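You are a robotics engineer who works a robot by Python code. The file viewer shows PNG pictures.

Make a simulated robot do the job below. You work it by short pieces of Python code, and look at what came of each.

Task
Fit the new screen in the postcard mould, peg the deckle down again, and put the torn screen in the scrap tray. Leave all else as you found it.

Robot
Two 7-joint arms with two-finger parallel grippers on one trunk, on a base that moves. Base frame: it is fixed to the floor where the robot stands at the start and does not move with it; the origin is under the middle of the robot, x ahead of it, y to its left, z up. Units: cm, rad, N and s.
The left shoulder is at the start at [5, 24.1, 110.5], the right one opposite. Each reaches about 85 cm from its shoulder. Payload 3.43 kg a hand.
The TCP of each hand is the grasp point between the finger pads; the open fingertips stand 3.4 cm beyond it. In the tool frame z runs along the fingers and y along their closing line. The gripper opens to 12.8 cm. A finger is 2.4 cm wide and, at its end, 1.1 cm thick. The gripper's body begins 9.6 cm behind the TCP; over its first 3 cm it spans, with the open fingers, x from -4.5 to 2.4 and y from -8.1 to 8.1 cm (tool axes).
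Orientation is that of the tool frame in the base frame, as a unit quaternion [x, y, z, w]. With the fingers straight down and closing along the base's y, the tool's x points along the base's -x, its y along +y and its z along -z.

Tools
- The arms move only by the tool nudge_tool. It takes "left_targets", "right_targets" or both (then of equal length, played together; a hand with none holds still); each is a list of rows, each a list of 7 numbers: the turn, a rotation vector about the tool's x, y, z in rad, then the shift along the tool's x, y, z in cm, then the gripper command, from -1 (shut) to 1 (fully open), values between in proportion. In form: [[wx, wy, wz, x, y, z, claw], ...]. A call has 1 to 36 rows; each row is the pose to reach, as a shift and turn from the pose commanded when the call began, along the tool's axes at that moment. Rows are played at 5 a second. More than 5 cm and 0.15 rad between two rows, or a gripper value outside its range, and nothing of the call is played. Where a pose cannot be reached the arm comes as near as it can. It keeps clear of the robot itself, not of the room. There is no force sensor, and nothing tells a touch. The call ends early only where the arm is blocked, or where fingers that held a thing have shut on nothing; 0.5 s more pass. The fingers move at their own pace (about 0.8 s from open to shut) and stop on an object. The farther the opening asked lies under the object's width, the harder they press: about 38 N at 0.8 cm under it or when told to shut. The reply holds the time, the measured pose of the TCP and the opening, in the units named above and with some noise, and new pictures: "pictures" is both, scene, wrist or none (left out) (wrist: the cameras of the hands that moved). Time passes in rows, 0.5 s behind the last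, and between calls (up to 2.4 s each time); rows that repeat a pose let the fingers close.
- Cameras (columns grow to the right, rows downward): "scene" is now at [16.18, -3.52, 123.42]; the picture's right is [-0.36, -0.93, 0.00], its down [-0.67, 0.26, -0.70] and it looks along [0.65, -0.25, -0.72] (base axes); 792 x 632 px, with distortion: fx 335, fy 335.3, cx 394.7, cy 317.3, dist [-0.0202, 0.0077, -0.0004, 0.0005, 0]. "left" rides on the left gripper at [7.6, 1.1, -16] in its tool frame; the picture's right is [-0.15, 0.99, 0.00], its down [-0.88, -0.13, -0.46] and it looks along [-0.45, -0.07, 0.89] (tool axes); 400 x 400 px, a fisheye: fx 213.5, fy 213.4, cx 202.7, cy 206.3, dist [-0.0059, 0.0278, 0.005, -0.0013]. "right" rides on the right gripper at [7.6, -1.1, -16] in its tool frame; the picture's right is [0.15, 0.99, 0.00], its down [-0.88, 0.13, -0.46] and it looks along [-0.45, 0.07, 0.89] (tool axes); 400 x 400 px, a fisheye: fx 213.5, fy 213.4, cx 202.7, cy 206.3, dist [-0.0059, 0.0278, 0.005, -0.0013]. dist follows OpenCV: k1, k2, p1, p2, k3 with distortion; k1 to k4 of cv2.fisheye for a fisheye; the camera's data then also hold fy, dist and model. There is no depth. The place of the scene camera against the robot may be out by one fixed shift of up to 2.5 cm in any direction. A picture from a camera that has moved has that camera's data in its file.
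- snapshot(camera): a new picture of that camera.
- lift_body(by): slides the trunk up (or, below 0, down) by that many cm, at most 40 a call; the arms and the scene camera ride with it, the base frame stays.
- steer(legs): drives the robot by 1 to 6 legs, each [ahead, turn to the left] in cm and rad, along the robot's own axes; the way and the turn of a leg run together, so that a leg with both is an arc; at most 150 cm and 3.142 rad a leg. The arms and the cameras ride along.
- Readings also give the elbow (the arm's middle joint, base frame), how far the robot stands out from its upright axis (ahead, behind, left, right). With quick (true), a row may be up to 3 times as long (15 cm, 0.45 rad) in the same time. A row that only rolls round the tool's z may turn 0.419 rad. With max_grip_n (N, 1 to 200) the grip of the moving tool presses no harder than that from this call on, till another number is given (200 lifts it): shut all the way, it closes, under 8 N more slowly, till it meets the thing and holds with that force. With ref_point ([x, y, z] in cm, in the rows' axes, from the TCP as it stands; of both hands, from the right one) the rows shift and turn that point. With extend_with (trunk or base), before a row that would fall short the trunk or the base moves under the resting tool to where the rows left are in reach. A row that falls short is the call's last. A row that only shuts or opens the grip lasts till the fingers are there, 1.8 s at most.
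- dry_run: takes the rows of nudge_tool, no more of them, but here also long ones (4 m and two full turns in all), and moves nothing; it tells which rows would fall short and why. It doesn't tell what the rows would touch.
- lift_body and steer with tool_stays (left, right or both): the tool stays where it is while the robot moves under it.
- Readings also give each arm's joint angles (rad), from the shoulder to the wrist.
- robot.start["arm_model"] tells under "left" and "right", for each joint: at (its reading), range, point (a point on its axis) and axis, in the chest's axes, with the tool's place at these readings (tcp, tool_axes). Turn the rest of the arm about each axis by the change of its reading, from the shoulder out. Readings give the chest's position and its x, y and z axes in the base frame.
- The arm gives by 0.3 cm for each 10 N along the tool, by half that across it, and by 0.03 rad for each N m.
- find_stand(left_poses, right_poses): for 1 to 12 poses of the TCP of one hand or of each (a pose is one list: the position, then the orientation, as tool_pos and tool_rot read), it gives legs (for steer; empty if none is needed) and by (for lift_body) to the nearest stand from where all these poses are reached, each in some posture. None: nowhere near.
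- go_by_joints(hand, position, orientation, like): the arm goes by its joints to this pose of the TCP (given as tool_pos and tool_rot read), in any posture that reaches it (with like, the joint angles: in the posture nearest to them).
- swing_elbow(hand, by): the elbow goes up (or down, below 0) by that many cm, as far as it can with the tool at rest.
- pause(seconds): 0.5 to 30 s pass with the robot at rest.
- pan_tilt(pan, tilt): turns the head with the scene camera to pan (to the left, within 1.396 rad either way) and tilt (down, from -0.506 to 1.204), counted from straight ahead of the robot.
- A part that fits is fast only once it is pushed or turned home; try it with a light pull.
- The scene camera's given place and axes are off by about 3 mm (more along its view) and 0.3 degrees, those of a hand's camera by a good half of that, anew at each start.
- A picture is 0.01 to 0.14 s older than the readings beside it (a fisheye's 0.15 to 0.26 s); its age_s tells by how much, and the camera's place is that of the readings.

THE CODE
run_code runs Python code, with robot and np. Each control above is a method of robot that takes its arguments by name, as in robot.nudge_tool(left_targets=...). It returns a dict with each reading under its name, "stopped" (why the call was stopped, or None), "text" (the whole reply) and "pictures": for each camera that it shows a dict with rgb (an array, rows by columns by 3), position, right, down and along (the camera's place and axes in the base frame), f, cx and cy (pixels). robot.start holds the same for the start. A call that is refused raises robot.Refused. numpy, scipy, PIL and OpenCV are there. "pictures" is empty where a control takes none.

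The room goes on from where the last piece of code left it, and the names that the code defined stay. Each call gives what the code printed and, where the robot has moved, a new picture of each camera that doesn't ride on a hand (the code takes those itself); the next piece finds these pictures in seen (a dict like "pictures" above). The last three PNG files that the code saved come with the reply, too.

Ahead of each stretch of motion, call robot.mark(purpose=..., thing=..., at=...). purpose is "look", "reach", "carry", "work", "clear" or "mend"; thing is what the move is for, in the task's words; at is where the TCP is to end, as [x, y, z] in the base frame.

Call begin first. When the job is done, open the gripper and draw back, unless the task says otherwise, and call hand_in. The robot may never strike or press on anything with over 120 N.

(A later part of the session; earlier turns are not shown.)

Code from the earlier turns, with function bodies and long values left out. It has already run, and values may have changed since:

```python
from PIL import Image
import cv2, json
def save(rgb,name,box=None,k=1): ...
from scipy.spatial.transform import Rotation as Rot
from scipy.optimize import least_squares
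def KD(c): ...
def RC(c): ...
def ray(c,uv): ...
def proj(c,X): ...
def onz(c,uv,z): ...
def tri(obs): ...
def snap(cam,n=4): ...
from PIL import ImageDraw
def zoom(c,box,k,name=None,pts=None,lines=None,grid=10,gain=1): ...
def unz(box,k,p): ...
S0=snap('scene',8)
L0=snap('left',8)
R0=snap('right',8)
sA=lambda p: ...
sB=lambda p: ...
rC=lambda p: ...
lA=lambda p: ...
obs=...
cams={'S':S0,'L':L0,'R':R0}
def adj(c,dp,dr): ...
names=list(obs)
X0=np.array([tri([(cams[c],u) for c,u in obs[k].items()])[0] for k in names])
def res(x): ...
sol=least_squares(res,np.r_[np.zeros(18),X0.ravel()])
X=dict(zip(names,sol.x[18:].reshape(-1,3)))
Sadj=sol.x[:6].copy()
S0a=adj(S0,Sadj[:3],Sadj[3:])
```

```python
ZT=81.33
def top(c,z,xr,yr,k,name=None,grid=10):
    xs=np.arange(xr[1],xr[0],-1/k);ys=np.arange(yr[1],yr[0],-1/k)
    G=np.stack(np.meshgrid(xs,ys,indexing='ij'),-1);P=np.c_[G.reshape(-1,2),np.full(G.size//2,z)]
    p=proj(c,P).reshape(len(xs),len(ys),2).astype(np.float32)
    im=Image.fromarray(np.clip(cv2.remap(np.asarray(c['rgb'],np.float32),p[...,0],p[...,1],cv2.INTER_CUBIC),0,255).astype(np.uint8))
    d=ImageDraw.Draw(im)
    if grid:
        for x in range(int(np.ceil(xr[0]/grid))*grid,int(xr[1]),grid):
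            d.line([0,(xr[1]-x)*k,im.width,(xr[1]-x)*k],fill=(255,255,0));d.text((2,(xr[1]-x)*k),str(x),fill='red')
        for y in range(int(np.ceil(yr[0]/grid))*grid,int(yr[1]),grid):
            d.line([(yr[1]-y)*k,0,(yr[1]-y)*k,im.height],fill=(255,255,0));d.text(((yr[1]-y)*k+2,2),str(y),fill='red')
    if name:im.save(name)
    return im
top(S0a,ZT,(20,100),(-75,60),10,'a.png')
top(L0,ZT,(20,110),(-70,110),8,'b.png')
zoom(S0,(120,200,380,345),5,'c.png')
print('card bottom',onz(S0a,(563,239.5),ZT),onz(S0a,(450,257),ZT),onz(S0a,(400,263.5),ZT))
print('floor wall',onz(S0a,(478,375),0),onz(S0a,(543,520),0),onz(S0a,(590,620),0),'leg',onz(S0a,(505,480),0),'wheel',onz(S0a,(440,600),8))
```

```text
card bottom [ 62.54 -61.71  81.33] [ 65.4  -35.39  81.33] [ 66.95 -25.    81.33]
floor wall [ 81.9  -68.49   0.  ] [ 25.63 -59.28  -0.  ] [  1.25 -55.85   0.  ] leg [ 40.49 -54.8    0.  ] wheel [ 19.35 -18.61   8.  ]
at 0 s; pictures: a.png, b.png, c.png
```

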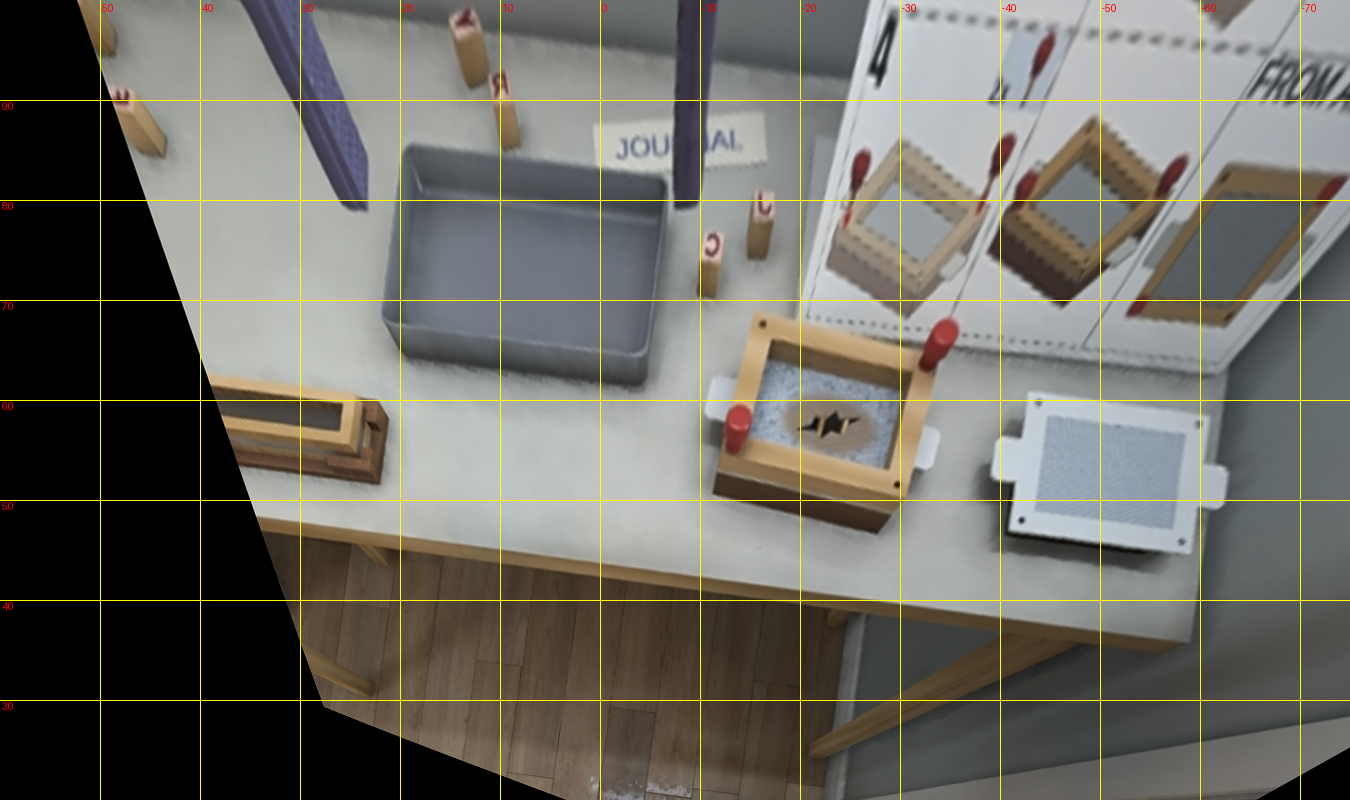

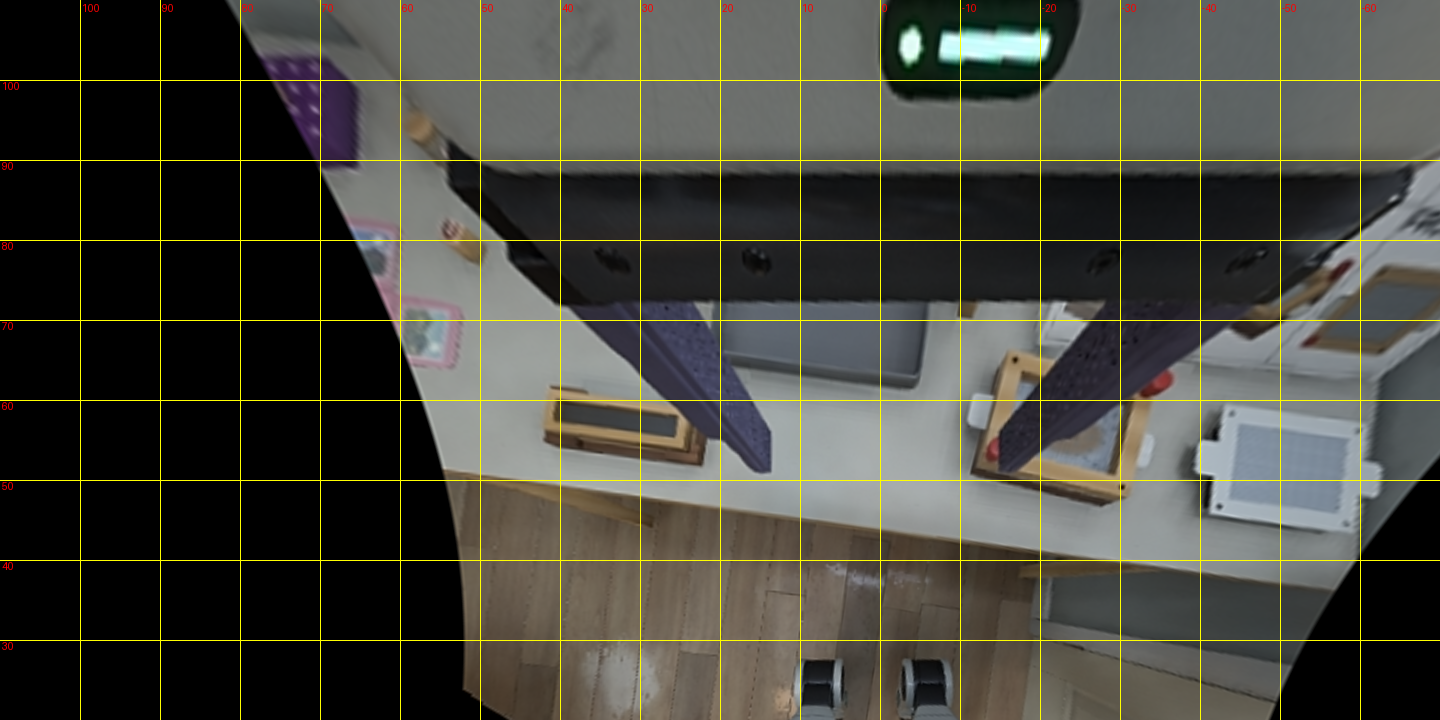

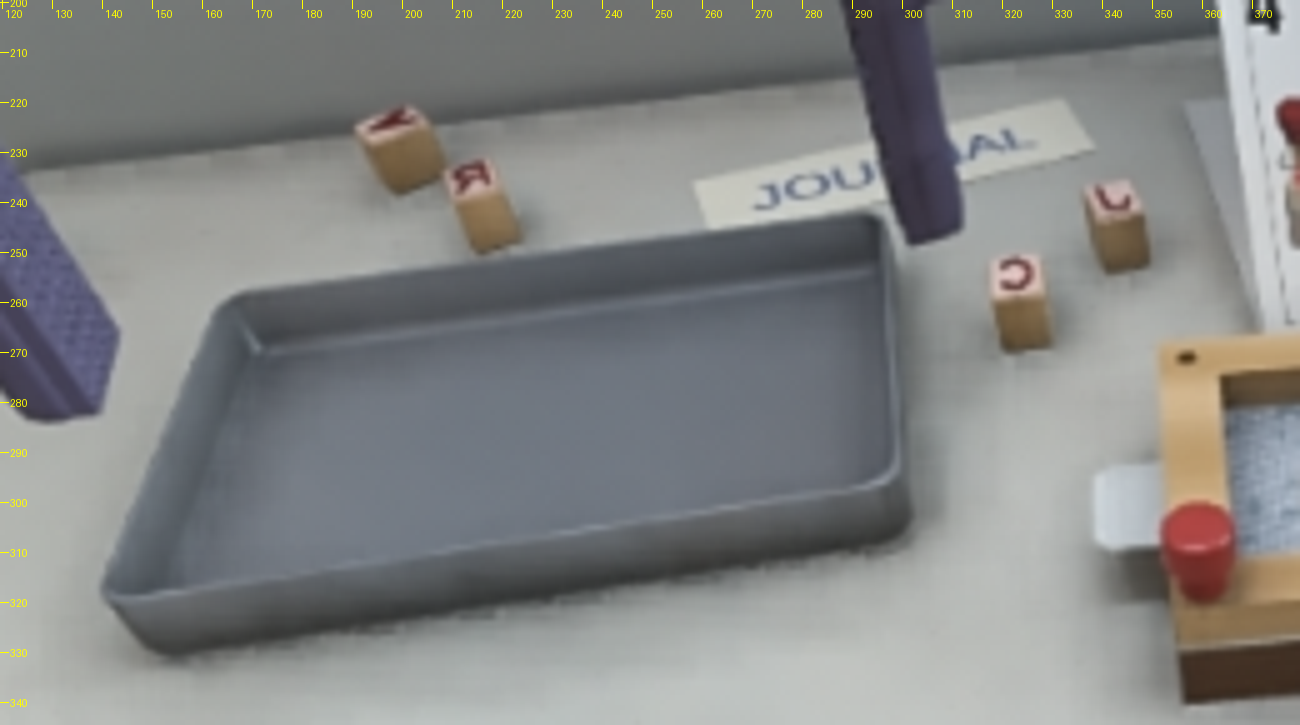

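```python
ez=np.array([0,0,1.])
# card plane
b0=onz(S0a,(563,239.5),ZT);b1=onz(S0a,(400,263.5),ZT);e=(b1-b0)/np.linalg.norm(b1-b0)
d=ray(S0a,(566,80));t=((b0-S0a['position'])@e)/(d@e);tr=S0a['position']+t*d
n=np.cross(e,tr-b0);d=ray(S0a,(349,93));tl=S0a['position']+d*((b0-S0a['position'])@n)/(d@n)
print('card top',tr,tl,'stool',onz(S0a,(75,590),0),onz(S0a,(112,455),0))
def frame(psi): return np.array([np.cos(psi),np.sin(psi),0]),np.array([-np.sin(psi),np.cos(psi),0])
def ori(xdir,tilt):
    # fingers down, camera toward xdir, hand leaning toward xdir by tilt
    xd=np.array(xdir,float);z=-np.cos(tilt)*ez-np.sin(tilt)*xd;x=np.cos(tilt)*xd-np.sin(tilt)*ez
    return Rot.from_matrix(np.c_[x,np.cross(z,x),z])
AM=robot.start['arm_model']
def fk(h,q):
    m=AM[h];Rm=np.eye(3);t=np.zeros(3);pts=[];axs=[]
    for i in range(7):
        p=np.array(m['point'][i]);a=np.array(m['axis'][i]);a=a/np.linalg.norm(a)
        pts.append(Rm@p+t);axs.append(Rm@a)
        Ri=Rot.from_rotvec(a*(q[i]-m['at'][i])).as_matrix()
        t=t+Rm@(p-Ri@p);Rm=Rm@Ri
    return Rm@np.array(m['tcp'])+t,Rm@np.array(m['tool_axes']).T,np.array(pts),np.array(axs)
def track(h,q,p,R,stand):
    Rb=Rot.from_euler('z',stand[2]).as_matrix();o=np.array([stand[0],stand[1],stand[3]])
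    pc=Rb.T@(p-o);Rc=Rb.T@R.as_matrix();q=np.array(q,float);rg=np.array(AM[h]['range'])
    for it in range(400):
        P,M,pts,axs=fk(h,q);e=np.r_[(pc-P)/30,Rot.from_matrix(Rc@M.T).as_rotvec()];ne=np.linalg.norm(e)
        if ne<1e-3:break
        J=np.vstack([np.cross(axs,P-pts).T/30,axs.T]);e*=min(1,.04/ne)
        q=np.clip(q+J.T@np.linalg.solve(J@J.T+1e-3*np.eye(6),e),rg[:,0],rg[:,1])
    return q,Rb@pts[3]+o,ne
C=np.array([54.8,-20.93,0]);psi=np.radians(-13.7);A,B=frame(psi)
Mp=lambda a,b,z:C+a*A+b*B+z*ez
CN=np.array([50.32,-47.77,0]);AN,BN=frame(np.radians(-7.75));AT,BT=frame(np.radians(-7.6))
r15=np.radians(15)
RP=[(Mp(-5.5,2,89),ori(-B,r15)),(Mp(5.5,-8,89.5),ori(-B,r15)),(Mp(0,-10,86.5),ori(-B,0)),(np.array([70.3,-3.3,85.5]),ori(-BT,0)),(CN+10*BN+86.5*ez,ori(-BN,-.2)),(Mp(0,10,86.5),ori(-B,-.2))]
LP=[(Mp(-5.5,8,89.5),ori(B,r15)),(Mp(5.5,-1.5,88),ori(B,r15)),(np.array([56,16,98.]),ori(B,r15))]
for stand in [(14,0,0,110.4),(16,-1,-.12,110.4),(18,-1,-.12,110.4)]:
    print(stand)
    for h,PP in(('right',RP),('left',LP)):
        q=AM[h]['at']
        for p,R in PP:
            q,el,ne=track(h,q,p,R,stand);print(h,q,el,round(ne,3))
pl=lambda PP:[list(p)+list(R.as_quat()) for p,R in PP]
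print(robot.find_stand(left_poses=pl(LP),right_poses=pl(RP)))
print(robot.dry_run(right_targets=[[0,0,-1.3,-10,30,15,0]]))
```

```text
card top [ 77.65 -63.52 107.82] [ 82.63 -21.3  107.66] stool [58.17 76.77 -0.  ] [98.24 74.63  0.  ]
(14, 0, 0, 110.4)
right [ 2.61 -0.4   2.57  2.31  1.32  0.97  0.7 ] [ 35.13 -13.   134.51] 0.42
right [ 2.34 -0.27  2.49  1.86  1.07  1.07  0.72] [ 41.8  -17.11 130.31] 0.0
right [ 2.39 -0.4   2.57  2.09  1.03  0.8   0.77] [ 39.94 -13.   130.48] 0.048
right [ 2.11 -0.4   2.57  1.24  0.84  1.08  1.64] [ 44.67 -13.   123.92] 0.729
right [ 2.38 -0.33  2.57  2.07  0.78  0.61  0.78] [ 40.76 -15.07 130.64] 0.001
right [ 2.52 -0.4   2.57  2.02  0.87  0.84  1.55] [ 37.32 -13.   132.9 ] 1.014
left [ 1.46  0.05 -1.39  1.61  1.53 -1.49 -0.27] [ 49.91  23.59 107.29] 0.0
left [ 1.55 -0.4  -1.5   0.62  1.67 -1.41 -0.72] [ 46.75  10.16 109.96] 0.172
left [ 1.64  0.84 -1.33  1.85  1.89 -1.65 -0.74] [ 41.14  45.81 112.51] 0.001
(16, -1, -0.12, 110.4)
right [ 2.67 -0.4   2.57  2.35  1.37  0.99  0.69] [ 33.9  -16.26 135.47] 0.662
right [ 2.35 -0.4   2.57  1.84  1.11  1.1   0.75] [ 41.09 -17.12 129.5 ] 0.014
right [ 2.44 -0.4   2.57  2.09  1.05  0.81  0.8 ] [ 39.33 -16.91 131.36] 0.295
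right [ 2.25 -0.4   2.57  1.45  0.93  1.02  1.57] [ 42.83 -17.33 127.28] 1.15
right [ 2.39 -0.4   2.57  2.06  0.85  0.66  0.78] [ 40.27 -17.02 130.4 ] 0.176
right [ 2.63 -0.4   2.57  2.15  1.    0.81  1.49] [ 34.91 -16.38 134.85] 1.32
left [ 1.44  0.22 -1.38  1.82  1.52 -1.5  -0.11] [ 54.69  23.59 106.84] 0.0
left [ 1.47 -0.19 -1.4   1.05  1.51 -1.45 -0.47] [ 52.61  10.9  107.74] 0.0
left [ 1.48  1.06 -1.1   2.05  1.88 -1.73 -0.64] [ 43.64  46.29 109.81] 0.0
(18, -1, -0.12, 110.4)
right [ 2.71 -0.4   2.57  2.42  1.39  0.98  0.65] [ 34.87 -16.13 136.05] 0.67
right [ 2.38 -0.4   2.57  1.92  1.13  1.08  0.7 ] [ 42.38 -17.04 130.29] 0.031
right [ 2.47 -0.4   2.57  2.17  1.08  0.79  0.74] [ 40.6  -16.82 132.04] 0.305
right [ 2.35 -0.4   2.57  1.64  1.01  0.96  1.49] [ 43.09 -17.12 129.49] 1.255
right [ 2.42 -0.4   2.57  2.14  0.89  0.62  0.72] [ 41.63 -16.95 131.06] 0.184
right [ 2.69 -0.4   2.57  2.24  1.06  0.79  1.45] [ 35.55 -16.21 135.67] 1.355
left [ 1.44  0.22 -1.38  1.89  1.51 -1.5  -0.04] [ 56.69  23.38 106.81] 0.0
left [ 1.47 -0.18 -1.41  1.14  1.5  -1.45 -0.39] [ 54.8   11.44 107.53] 0.0
left [ 1.48  1.09 -1.09  2.12  1.91 -1.72 -0.6 ] [ 44.84  46.93 109.83] 0.0
{'stopped': None, 'text': 'legs: [[0.0, -0.321], [23.72, 0.0], [0.0, 0.321]]\nby: 10.0', 'legs': [[0.0, -0.321], [23.72, 0.0], [0.0, 0.321]], 'by': 10.0, 'pictures': {}}
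{'stopped': None, 'text': "right hand would fall short: row 1 (row 1: the arm would meet the robot's body; short by 16.3 cm and 0.611 rad; another posture of the arm reaches the last pose; with extend_with the robot looks for a place from which the rows are in reach)", 'right hand would fall short': "row 1 (row 1: the arm would meet the robot's body; short by 16.3 cm and 0.611 rad; another posture of the arm reaches the last pose; with extend_with the robot looks for a place from which the rows are in reach)", 'pictures': {}}
at 0 s; pictures: scene
```

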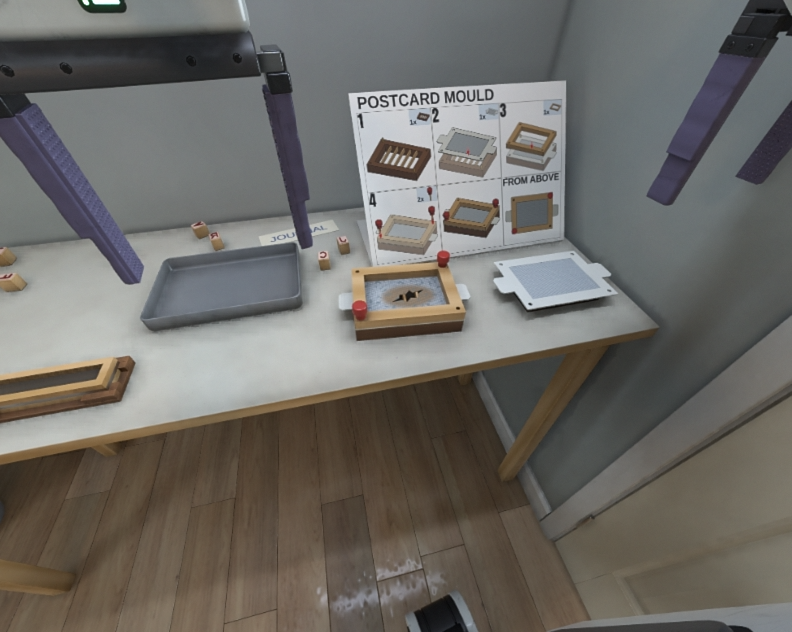

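```python
def iksw(h,p,R,stand,sw,q0=None):
    # sw: elbow angle from straight up, outward positive
    Rb=Rot.from_euler('z',stand[2]).as_matrix();o=np.array([stand[0],stand[1],stand[3]])
    pc=Rb.T@(p-o);Rc=Rb.T@R.as_matrix();rg=np.array(AM[h]['range']);sg=1 if h=='left' else -1
    def f(q):
        P,M,pts,axs=fk(h,q);u=pts[5]-pts[1];u/=np.linalg.norm(u);up=ez-u*u[2];up/=np.linalg.norm(up);out=sg*np.cross(up,u);e=pts[3]-pts[1]
        return np.r_[(pc-P)/10,Rot.from_matrix(Rc@M.T).as_rotvec()*3,.1*(np.arctan2(e@out,e@up)-sw)]
    s=least_squares(f,np.clip(AM[h]['at'] if q0 is None else q0,rg[:,0]+.01,rg[:,1]-.01),bounds=rg.T)
    return s.x,Rb@fk(h,s.x)[2][3]+o,np.linalg.norm(s.fun[:6])
for stand in [(17,-1,-.10,110.4),(17,-1,-.10,116)]:
  for sw in (.6,1.0):
    print(stand,sw)
    for p,R in RP:
        q,el,ne=iksw('right',p,R,stand,sw);print(q,el,round(ne,3))
# finger outline check
def pose(r,h): return np.array(r[h+'_tool_pos']),Rot.from_quat(r[h+'_tool_rot'])
def fingers(p,R,w):
    out=[]
    for s in(-1,1):
        out.append(p+R.apply([[1.2,s*w/2,-9.6],[1.2,s*w/2,3.4],[-1.2,s*w/2,3.4],[-1.2,s*w/2,-9.6]]))
        out.append(p+R.apply([[1.2,s*w/2,3.4],[1.2,s*(w/2+1.1),3.4],[-1.2,s*(w/2+1.1),3.4],[-1.2,s*w/2,3.4]]))
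    return out
zoom(S0a,(0,0,340,300),4,'a.png',lines=fingers(*pose(robot.start,'left'),12.8),grid=20)
zoom(S0a,(600,0,792,220),4,'b.png',lines=fingers(*pose(robot.start,'right'),12.8),grid=20)
zoom(R0,(20,0,400,300),4,'c.png',lines=fingers(*pose(robot.start,'right'),12.8),grid=20)
```

```text
(17, -1, -0.1, 110.4) 0.6
[ 2.44 -0.4   2.57  2.24  1.28  1.18  0.39] [ 40.5  -16.43 131.49] 1.025
[ 2.37 -0.39  2.57  1.9   1.12  1.08  0.71] [ 41.98 -16.82 130.08] 0.004
[ 2.37 -0.4   2.57  2.05  1.06  0.9   0.64] [ 42.01 -16.58 129.95] 0.446
[ 1.56 -0.4   2.57  0.03  0.68  1.63  1.99] [ 49.47 -17.33 108.31] 0.708
[ 2.37 -0.4   2.57  2.07  0.89  0.68  0.65] [ 42.02 -16.58 129.94] 0.246
[ 1.54 -0.4   2.57  0.03  0.5   1.91  2.11] [ 49.42 -17.32 107.75] 1.566
(17, -1, -0.1, 110.4) 1.0
[ 2.44 -0.4   2.57  2.24  1.28  1.18  0.39] [ 40.49 -16.43 131.5 ] 1.025
[ 2.37 -0.39  2.57  1.9   1.12  1.08  0.71] [ 41.99 -16.84 130.09] 0.006
[ 2.37 -0.4   2.57  2.05  1.06  0.9   0.64] [ 42.01 -16.58 129.95] 0.446
[ 1.56 -0.4   2.57  0.03  0.68  1.63  1.99] [ 49.47 -17.33 108.31] 0.708
[ 2.37 -0.4   2.57  2.07  0.89  0.68  0.65] [ 42.01 -16.58 129.94] 0.246
[ 1.54 -0.4   2.57  0.03  0.5   1.91  2.11] [ 49.42 -17.32 107.75] 1.566
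(17, -1, -0.1, 116) 0.6
[ 2.24 -0.4   2.57  2.21  1.46  1.15  0.26] [ 44.32 -16.81 132.65] 1.023
[ 2.22 -0.39  2.57  1.89  1.26  1.01  0.61] [ 44.65 -17.12 132.3 ] 0.004
[ 2.19 -0.4   2.57  2.03  1.24  0.83  0.52] [ 45.04 -16.88 131.56] 0.438
[ 1.45 -0.4   2.57  0.03  0.63  1.52  1.98] [ 49.08 -17.29 110.8 ] 0.674
[ 2.19 -0.4   2.57  2.04  1.11  0.6   0.51] [ 45.05 -16.88 131.54] 0.238
[ 1.41 -0.4   2.57  0.03  0.45  1.79  2.13] [ 48.86 -17.27 109.74] 1.516
(17, -1, -0.1, 116) 1.0
[ 2.24 -0.4   2.57  2.21  1.46  1.15  0.26] [ 44.31 -16.81 132.66] 1.023
[ 2.22 -0.39  2.57  1.89  1.26  1.01  0.61] [ 44.66 -17.14 132.31] 0.005
[ 2.19 -0.4   2.57  2.03  1.24  0.83  0.52] [ 45.04 -16.88 131.56] 0.438
[ 1.45 -0.4   2.57  0.03  0.63  1.52  1.98] [ 49.08 -17.29 110.79] 0.674
[ 2.19 -0.4   2.57  2.04  1.11  0.6   0.51] [ 45.05 -16.88 131.54] 0.238
[ 1.41 -0.4   2.57  0.03  0.45  1.79  2.13] [ 48.86 -17.27 109.74] 1.516
at 0 s; pictures: a.png, b.png, c.png
```

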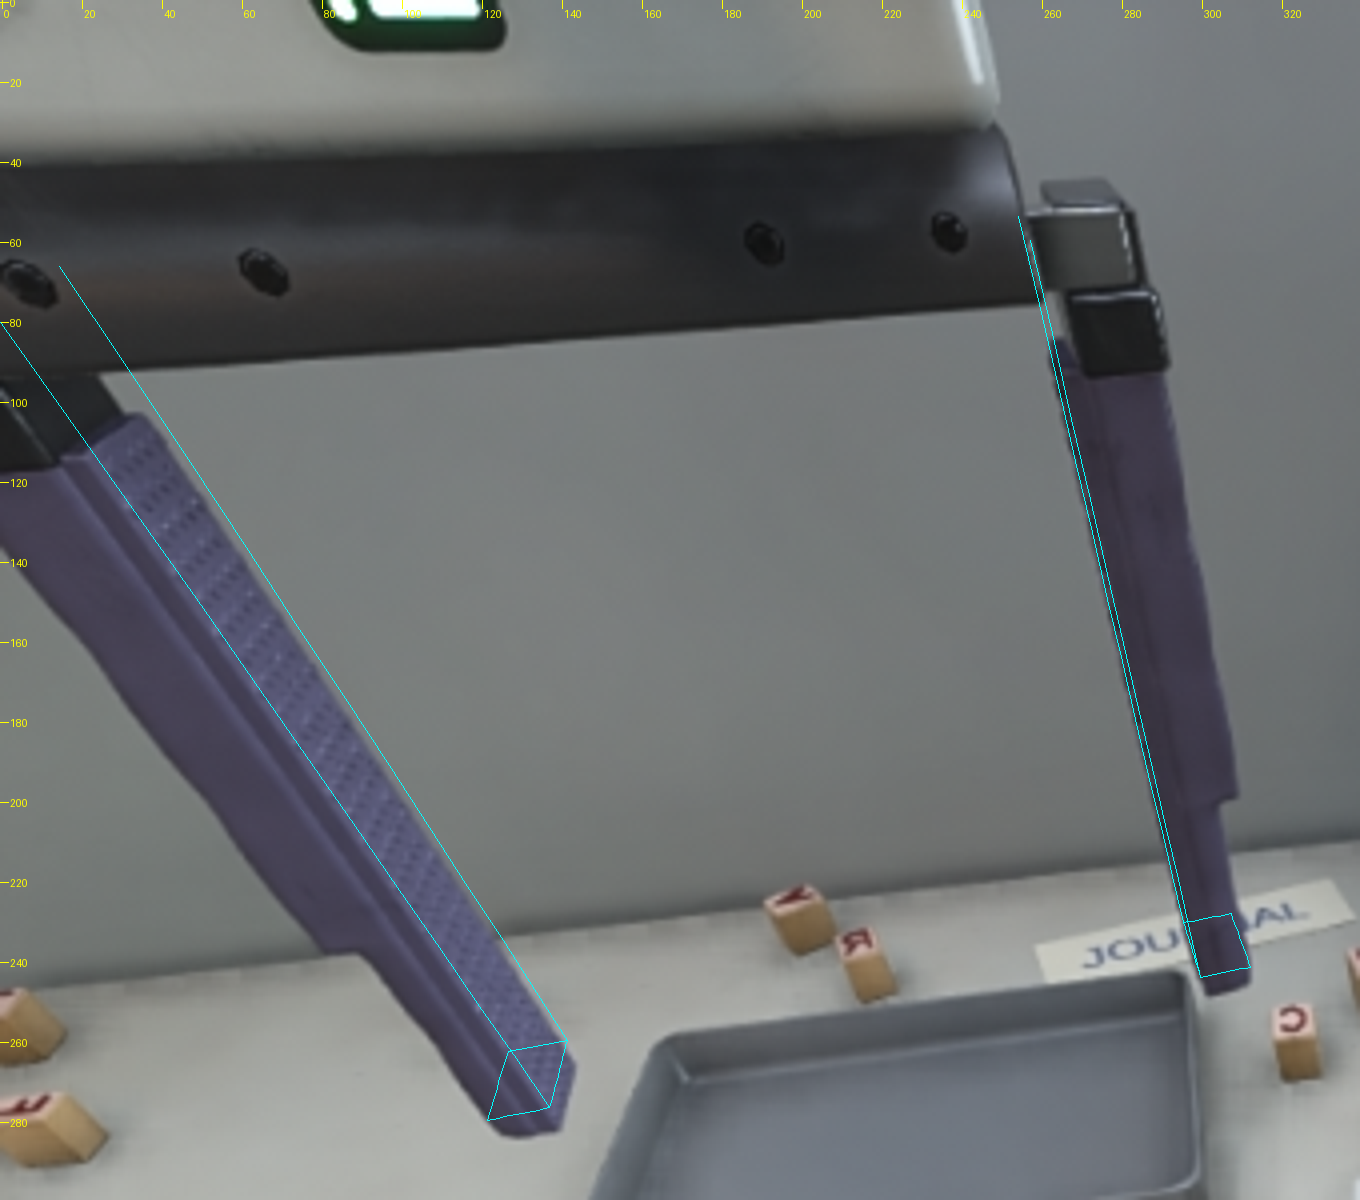

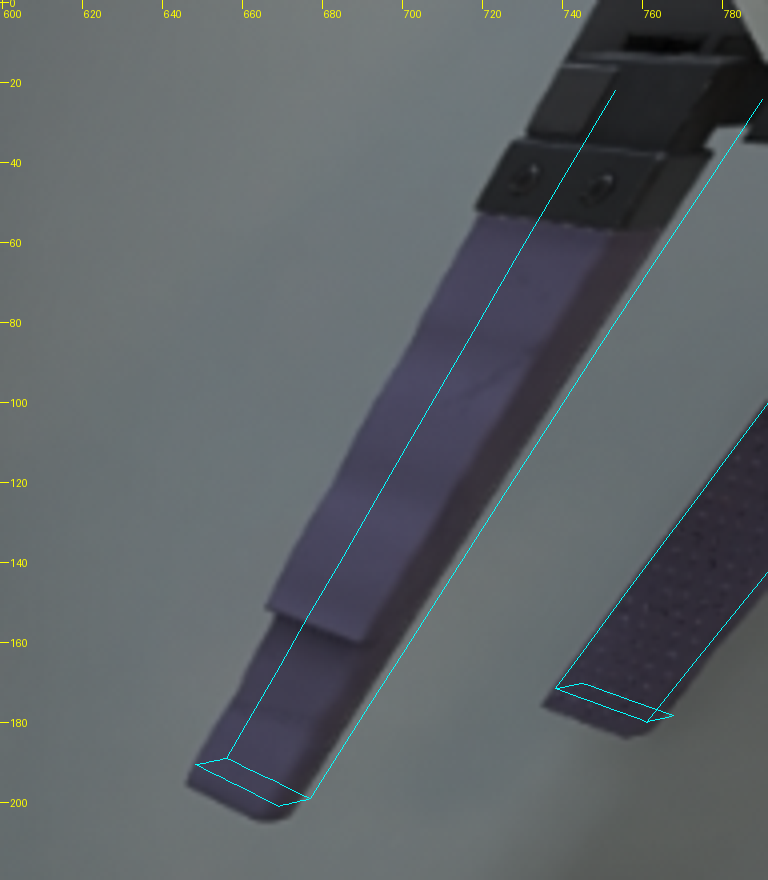

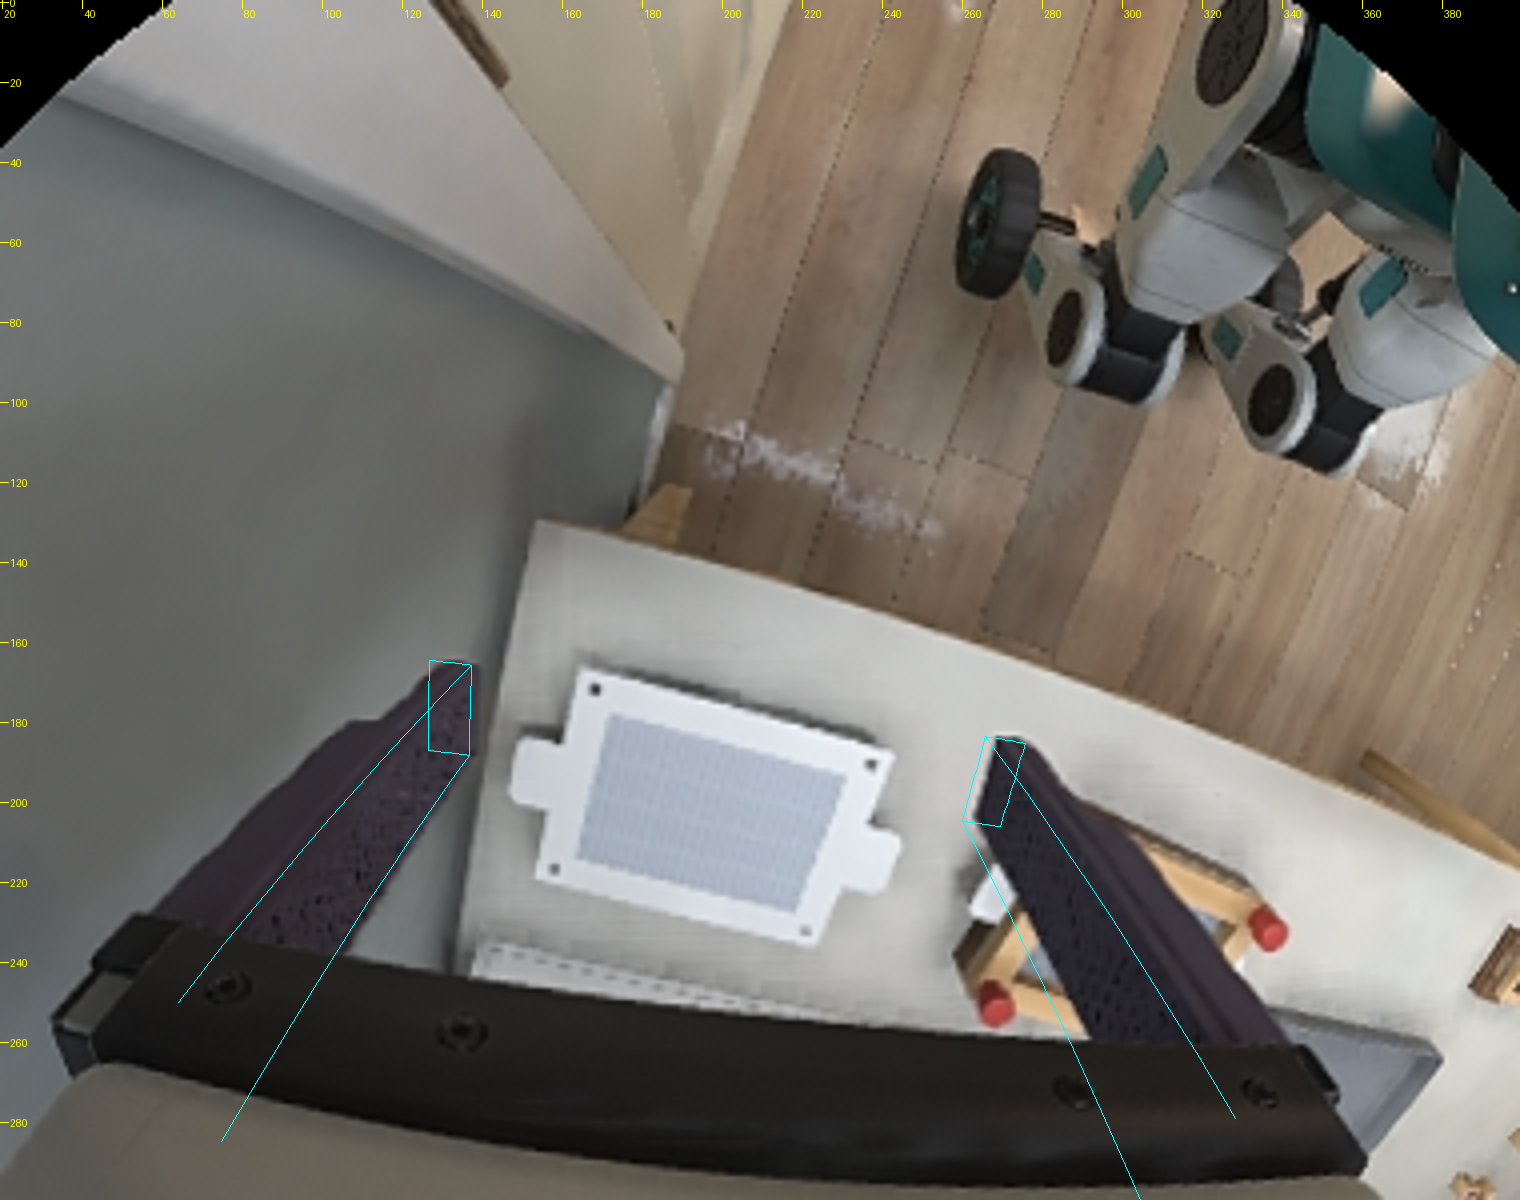

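```python
for stand in [(17,-1,-.10,110.4),(17,-1,-.10,118)]:
  for sw in (.9,1.5,2.0):
   for q0 in ([1.9,.5,-2,1.8,-1.3,1.5,0],[1.9,.5,-2,1.8,1.8,-1.5,2]):
    print(stand,sw)
    for p,R in RP:
        q,el,ne=iksw('right',p,R,stand,sw,q0);print(q,el,round(ne,3))
```

```text
(17, -1, -0.1, 110.4) 0.9
[ 2.4   0.67 -2.46  2.28 -1.14  0.73  2.87] [ 35.63 -45.56 127.84] 0.0
[ 2.37  0.87 -2.57  1.9  -0.96  0.95  2.3 ] [ 32.98 -49.84 124.25] 0.0
[ 2.37  0.82 -2.57  2.12 -1.27  1.03  2.66] [ 33.78 -49.   124.9 ] 0.0
[ 1.85 -0.11 -2.16  1.   -0.98  1.24  2.53] [ 49.67 -23.38 117.77] 0.0
[ 2.36  0.92 -2.57  2.11 -1.44  1.25  2.55] [ 32.08 -50.95 123.06] 0.001
[ 2.09  0.11 -2.2   1.71 -1.08  1.21  3.  ] [ 46.75 -29.95 124.76] 0.001
(17, -1, -0.1, 110.4) 0.9
[ 2.4   0.67 -2.46  2.28  2.   -0.73 -0.27] [ 35.63 -45.56 127.84] 0.0
[ 2.37  0.87 -2.57  1.9   2.18 -0.95 -0.85] [ 32.98 -49.85 124.25] 0.0
[ 2.37  0.82 -2.57  2.12  1.88 -1.04 -0.48] [ 33.78 -49.   124.9 ] 0.0
[ 1.85 -0.11 -2.16  1.    2.17 -1.24 -0.61] [ 49.67 -23.38 117.77] 0.0
[ 2.36  0.92 -2.57  2.11  1.7  -1.25 -0.59] [ 32.08 -50.95 123.06] 0.001
[ 2.04  0.14 -2.14  1.71  2.   -1.26 -0.11] [ 47.21 -30.94 123.48] 0.0
(17, -1, -0.1, 110.4) 1.5
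[ 2.03  0.89 -2.02  2.28 -1.37  1.06  3.  ] [ 36.33 -50.24 118.85] 0.008
[ 1.76  1.1  -1.74  1.9  -1.33  1.33  2.48] [ 32.49 -53.61 113.06] 0.0
[ 1.69  1.09 -1.72  2.12 -1.55  1.5   2.74] [ 32.96 -53.47 112.05] 0.0
[ 1.58 -0.02 -1.64  1.   -1.52  1.52  2.63] [ 50.63 -25.98 110.65] 0.0
[ 1.69  1.15 -1.74  2.11 -1.67  1.66  2.55] [ 31.01 -54.34 111.8 ] 0.0
[ 2.08  0.11 -2.19  1.71 -1.09  1.22  3.  ] [ 46.85 -30.14 124.51] 0.01
(17, -1, -0.1, 110.4) 1.5
[ 1.72  0.94 -1.68  2.28  1.67 -1.26 -0.1 ] [ 36.71 -51.26 113.05] 0.0
[ 1.76  1.1  -1.74  1.9   1.81 -1.33 -0.66] [ 32.49 -53.61 113.06] 0.0
[ 1.69  1.09 -1.72  2.12  1.6  -1.5  -0.4 ] [ 32.96 -53.47 112.05] 0.0
[ 1.58 -0.02 -1.64  1.    1.62 -1.52 -0.52] [ 50.63 -25.98 110.65] 0.0
[ 1.69  1.15 -1.74  2.11  1.47 -1.66 -0.59] [ 31.01 -54.34 111.8 ] 0.0
[ 1.61  0.28 -1.64  1.71  1.6  -1.71 -0.01] [ 49.05 -35.21 111.54] 0.0
(17, -1, -0.1, 110.4) 2.0
[ 1.93  0.92 -1.92  2.28 -1.4   1.13  3.  ] [ 36.36 -50.78 116.97] 0.027
[ 1.01  0.97 -0.78  1.9  -1.62  1.74  2.52] [ 33.6  -51.76 101.56] 0.0
[ 0.91  0.94 -0.79  2.12 -1.79  1.94  2.7 ] [ 33.2  -51.22  99.58] 0.0
[ 1.35 -0.05 -1.21  1.   -1.96  1.75  2.59] [ 50.04 -25.   104.36] 0.0
[ 0.95  1.06 -0.86  2.11 -1.88  2.01  2.48] [ 31.08 -53.03 101.81] 0.0
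[ 2.07  0.12 -2.18  1.7  -1.09  1.23  3.  ] [ 46.93 -30.31 124.3 ] 0.018
(17, -1, -0.1, 110.4) 2.0
[ 1.03  0.82 -0.92  2.28  1.47 -1.72 -0.1 ] [ 37.19 -48.85  99.97] 0.0
[ 1.01  0.97 -0.78  1.9   1.52 -1.74 -0.62] [ 33.6  -51.76 101.56] 0.0
[ 0.91  0.94 -0.79  2.12  1.35 -1.94 -0.44] [ 33.2  -51.22  99.58] 0.0
[ 1.35 -0.05 -1.21  1.    1.18 -1.76 -0.56] [ 50.04 -25.   104.36] 0.0
[ 0.95  1.06 -0.86  2.11  1.26 -2.01 -0.66] [ 31.08 -53.03 101.81] 0.0
[ 1.31  0.25 -1.29  1.71  1.33 -2.01 -0.04] [ 48.44 -34.3  103.04] 0.0
(17, -1, -0.1, 118) 0.9
[ 2.22  0.58 -2.57  2.25 -1.39  0.54  3.  ] [ 40.04 -43.71 132.63] 0.037
[ 2.17  0.85 -2.57  1.89 -1.09  0.79  2.32] [ 35.67 -49.89 128.51] 0.0
[ 2.13  0.8  -2.57  2.09 -1.47  0.9   2.77] [ 37.15 -48.84 128.51] 0.0
[ 1.71 -0.15 -2.23  0.95 -1.02  1.13  2.53] [ 50.34 -22.42 120.93] 0.0
[ 2.12  0.9  -2.57  2.07 -1.62  1.11  2.65] [ 35.25 -50.69 127.17] 0.0
[ 2.02 -0.03 -2.39  1.67 -1.06  0.98  3.  ] [ 48.15 -26.16 130.14] 0.004
(17, -1, -0.1, 118) 0.9
[ 2.16  0.64 -2.49  2.26  1.66 -0.61 -0.07] [ 39.85 -45.15 130.92] 0.0
[ 2.17  0.85 -2.57  1.89  2.05 -0.79 -0.82] [ 35.67 -49.89 128.51] 0.0
[ 2.13  0.8  -2.57  2.09  1.67 -0.9  -0.38] [ 37.15 -48.84 128.51] 0.0
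[ 1.71 -0.15 -2.23  0.95  2.12 -1.13 -0.61] [ 50.34 -22.43 120.93] 0.0
[ 2.12  0.9  -2.57  2.07  1.52 -1.12 -0.5 ] [ 35.25 -50.69 127.17] 0.0
[ 1.89  0.09 -2.23  1.67  1.88 -1.15 -0.06] [ 49.1  -29.67 126.67] 0.0
(17, -1, -0.1, 118) 1.5
[ 2.22  0.58 -2.57  2.25 -1.39  0.54  3.  ] [ 40.02 -43.75 132.6 ] 0.037
[ 1.5   1.09 -1.67  1.89 -1.49  1.22  2.47] [ 32.83 -53.55 116.68] 0.0
[ 1.44  1.07 -1.69  2.09 -1.74  1.4   2.75] [ 33.35 -53.22 115.59] 0.0
[ 1.46 -0.04 -1.71  0.95 -1.58  1.4   2.61] [ 50.41 -25.24 114.31] 0.0
[ 1.4   1.14 -1.66  2.07 -1.86  1.56  2.57] [ 31.42 -54.08 115.33] 0.0
[ 2.01 -0.02 -2.38  1.67 -1.07  0.99  3.  ] [ 48.24 -26.41 129.93] 0.013
(17, -1, -0.1, 118) 1.5
[ 1.52  0.93 -1.75  2.26  1.43 -1.16 -0.09] [ 37.15 -51.06 116.53] 0.0
[ 1.5   1.09 -1.67  1.89  1.65 -1.22 -0.67] [ 32.83 -53.55 116.68] 0.0
[ 1.44  1.07 -1.69  2.09  1.4  -1.4  -0.4 ] [ 33.35 -53.22 115.59] 0.0
[ 1.46 -0.04 -1.71  0.95  1.56 -1.4  -0.54] [ 50.41 -25.24 114.31] 0.0
[ 1.4   1.14 -1.66  2.07  1.28 -1.56 -0.57] [ 31.42 -54.08 115.33] 0.0
[ 1.49  0.27 -1.74  1.67  1.47 -1.59 -0.01] [ 49.09 -34.75 115.16] 0.0
(17, -1, -0.1, 118) 2.0
[ 2.15  0.66 -2.48  2.24 -1.44  0.63  3.  ] [ 39.61 -45.64 130.55] 0.059
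[ 0.79  0.94 -0.74  1.89 -1.77  1.63  2.45] [ 31.78 -51.1  105.36] 0.0
[ 0.69  0.92 -0.79  2.09 -1.99  1.82  2.62] [ 30.88 -50.58 103.59] 0.0
[ 1.24 -0.06 -1.27  0.95 -2.02  1.62  2.55] [ 49.12 -24.63 108.47] 0.0
[ 0.61  0.96 -0.69  2.07 -2.15  1.96  2.38] [ 29.05 -51.24 103.44] 0.0
[ 2.01 -0.01 -2.38  1.67 -1.08  1.    3.  ] [ 48.31 -26.63 129.74] 0.021
(17, -1, -0.1, 118) 2.0
[ 0.82  0.83 -0.97  2.26  1.25 -1.61 -0.2 ] [ 34.28 -48.88 103.81] 0.0
[ 0.79  0.94 -0.74  1.89  1.37 -1.63 -0.7 ] [ 31.78 -51.1  105.36] 0.0
[ 0.69  0.92 -0.79  2.09  1.15 -1.82 -0.52] [ 30.88 -50.58 103.59] 0.0
[ 1.24 -0.06 -1.27  0.95  1.12 -1.62 -0.59] [ 49.12 -24.63 108.47] 0.0
[ 0.61  0.96 -0.69  2.07  1.   -1.96 -0.76] [ 29.05 -51.24 103.44] 0.0
[ 1.11  0.25 -1.3   1.67  1.12 -1.95 -0.11] [ 46.49 -33.92 104.99] 0.0
at 0 s; pictures: none, as the robot has not moved
```

```python
def show(r):
    global last
    last=r
    print('stopped',r['stopped'],'t',r.get('clock'))
    for h in('left','right'):
        print(h,r[h+'_tool_pos'],r[h+'_tool_rot'],'w',r[h+'_width'],'q',r[h+'_joint angles'],'el',r[h+'_elbow'])
    print(r['robot x, y, heading'],r['stands out'],r['chest position'])
robot.mark(purpose='reach',thing='postcard mould',at=[54.3,-32.4,109.7])
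r=robot.steer(legs=[[3,0.35]]);show(r);print(r['text'])
S1=snap('scene',4);R1=snap('right',6);L1=snap('left',4)
zoom(R1,(100,100,330,270),6,'a.png');zoom(L1,(0,0,400,400),3,'b.png',grid=50)
```

```text
stopped None t 1.7
left [43.9, 16.22, 108.53] [-0.175, 0.985, 0.0, -0.001] w 12.79 q [1.885, 0.141, -1.288, 1.333, 1.815, -1.951, 1.283] el [25.8, 37.26, 120.55]
right [54.35, -32.19, 109.81] [-0.176, 0.984, 0.0, 0.0] w 12.81 q [2.231, -0.209, 1.621, 1.557, 0.925, 1.665, 1.777] el [37.21, -7.73, 129.07]
[2.33, 0.76, 0.351] [48.5, 28.0, 33.3, 56.5] [2.84, 0.58, 110.54]
clock: 1.7
left_tool_pos: [43.9, 16.22, 108.53]
left_tool_rot: [-0.175, 0.985, 0.0, -0.001]
left_width: 12.79
left_joint angles: [1.885, 0.141, -1.288, 1.333, 1.815, -1.951, 1.283]
left_elbow: [25.8, 37.26, 120.55]
right_tool_pos: [54.35, -32.19, 109.81]
right_tool_rot: [-0.176, 0.984, 0.0, 0.0]
right_width: 12.81
right_joint angles: [2.231, -0.209, 1.621, 1.557, 0.925, 1.665, 1.777]
right_elbow: [37.21, -7.73, 129.07]
trunk travel left (down, up): [-27.7, 12.5]
robot x, y, heading: [2.33, 0.76, 0.351]
stands out: [48.5, 28.0, 33.3, 56.5]
chest position: [2.84, 0.58, 110.54]
chest axes: [[0.9388, 0.3443, -0.0001], [-0.3443, 0.9388, -0.0003], [0.0, 0.0003, 1.0]]
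head pan, tilt: [-0.365, 0.798]
at 2 s; pictures: scene, a.png, b.png
```

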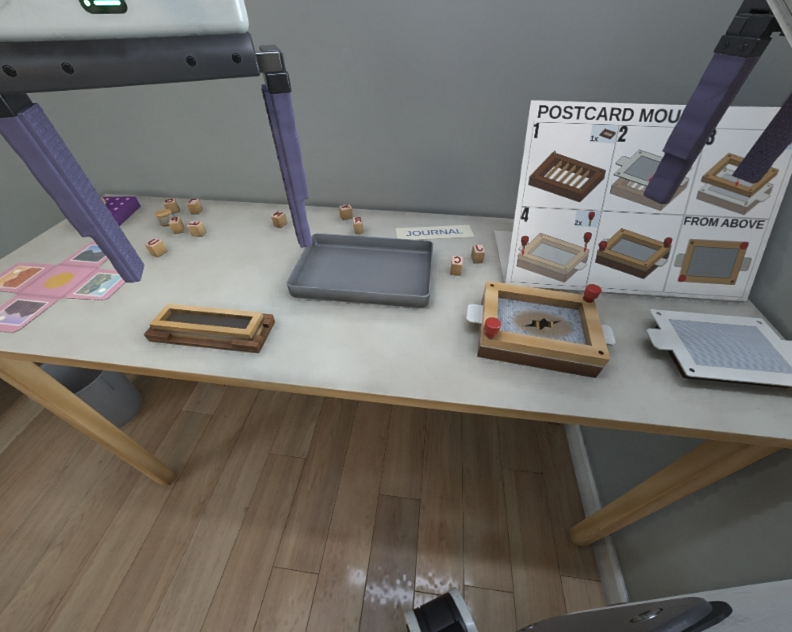

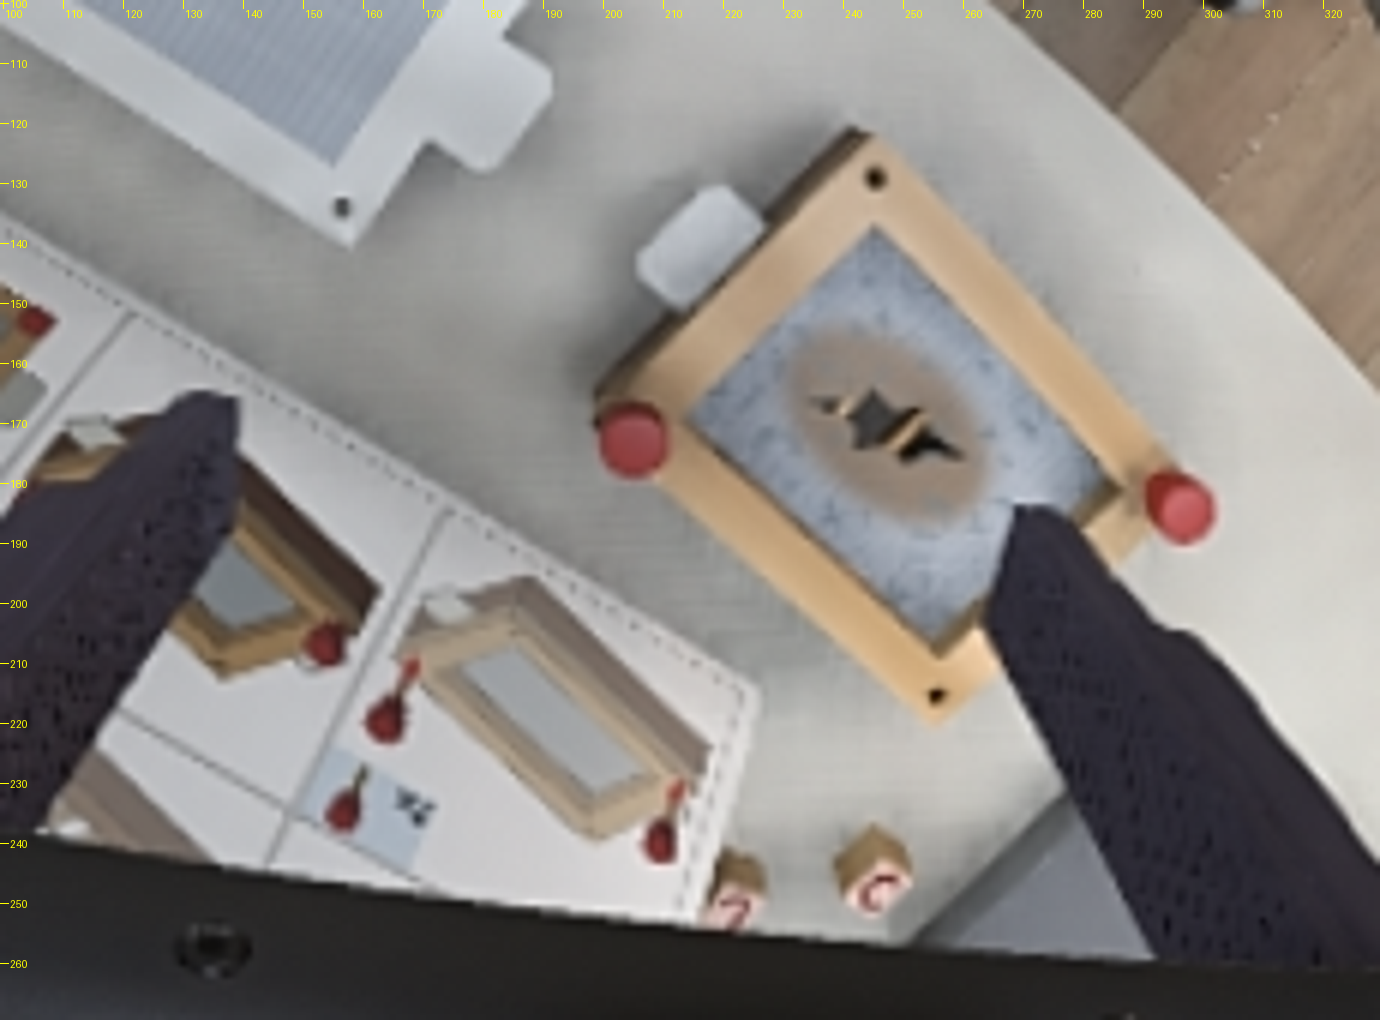

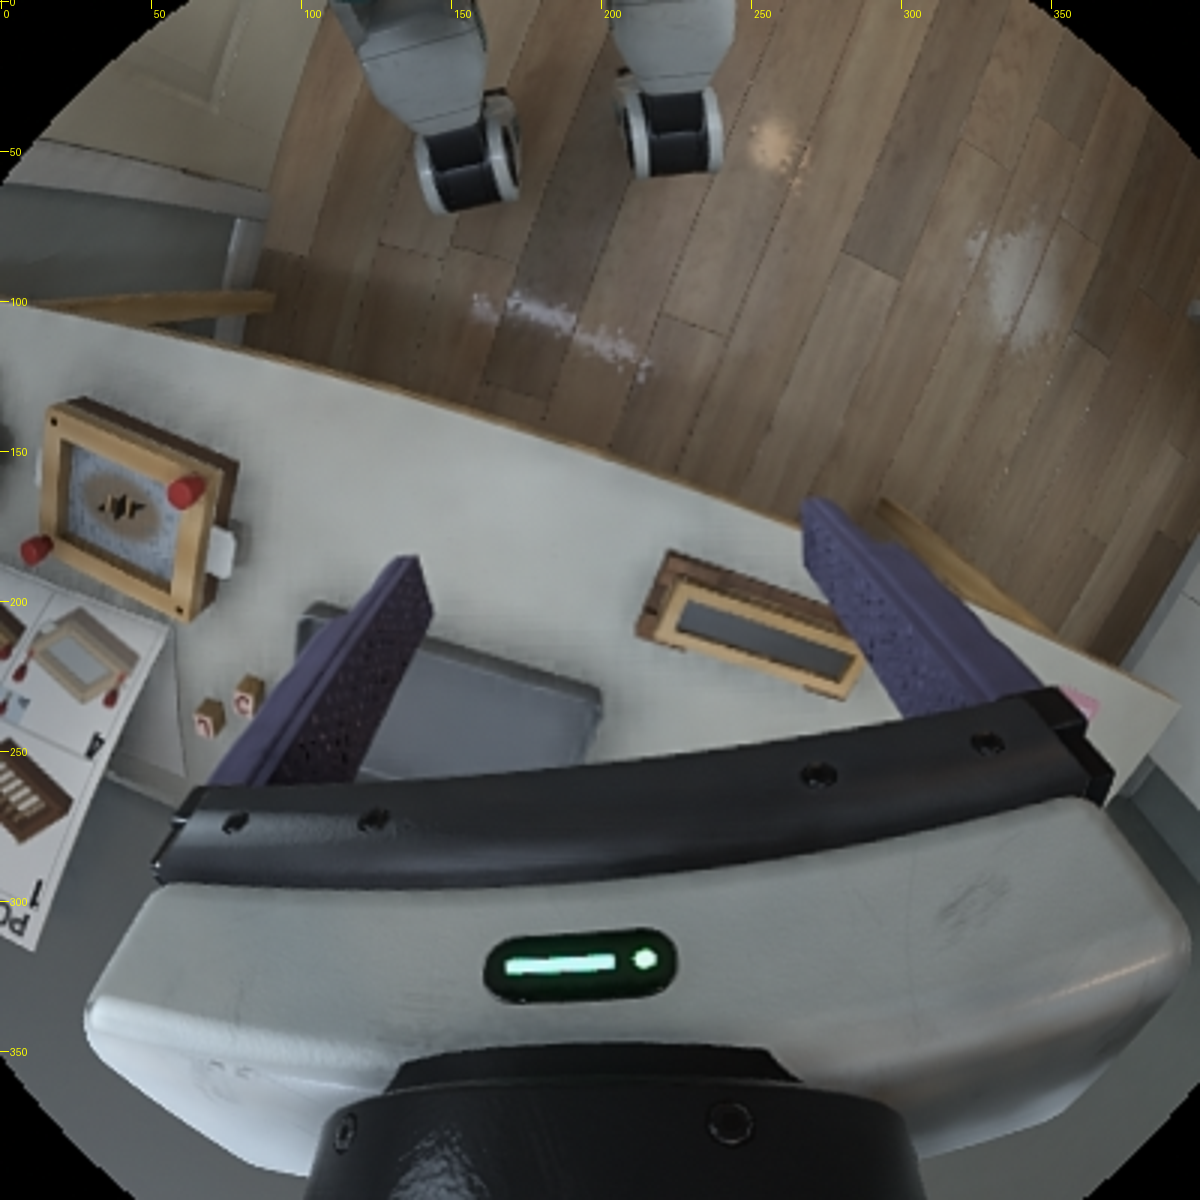

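```python
def standof(r):
    c=r['chest position'];ax=r['chest axes'][0];return (c[0],c[1],np.arctan2(ax[1],ax[0]),c[2])
st=standof(last);fin=(14,4,-.15,110.5)
Rz=lambda a:Rot.from_euler('z',a)
pw=np.array([50,-22,106.]);Rw=ori(-B,np.radians(10))
dR=Rz(st[2]-fin[2])
pt=dR.apply(pw-[fin[0],fin[1],0])+[st[0],st[1],0];Rt=dR*Rw
q,el,ne=iksw('right',pt,Rt,st,1.8,[1.2,.8,-1,2,1.5,-1.7,0]);print(pt,q,el,ne)
q,el,ne=iksw('right',pt,Rt,st,1.5,[1.2,.8,-1,2,1.5,-1.7,0]);print(pt,q,el,ne)
robot.mark(purpose='reach',thing='postcard mould',at=[float(v) for v in pt])
try:
    r=robot.go_by_joints(hand='right',position=[float(v) for v in pt],orientation=[float(v) for v in Rt.as_quat()],like=[float(v) for v in q]);show(r);print(r['text'][:300])
except robot.Refused as e: print('refused',e)
```

```text
[ 46.91  -4.91 106.  ] [ 1.78  0.9  -1.2   1.89  1.96 -1.86 -0.36] [ 42.69 -35.12 115.57] 7.57657424953049e-10
[ 46.91  -4.91 106.  ] [ 2.17  0.93 -1.7   1.89  2.11 -1.64 -0.48] [ 39.7  -36.78 121.73] 2.7823355722889086e-13
refused it found no way there; nothing moved
at 2 s; pictures: scene
```

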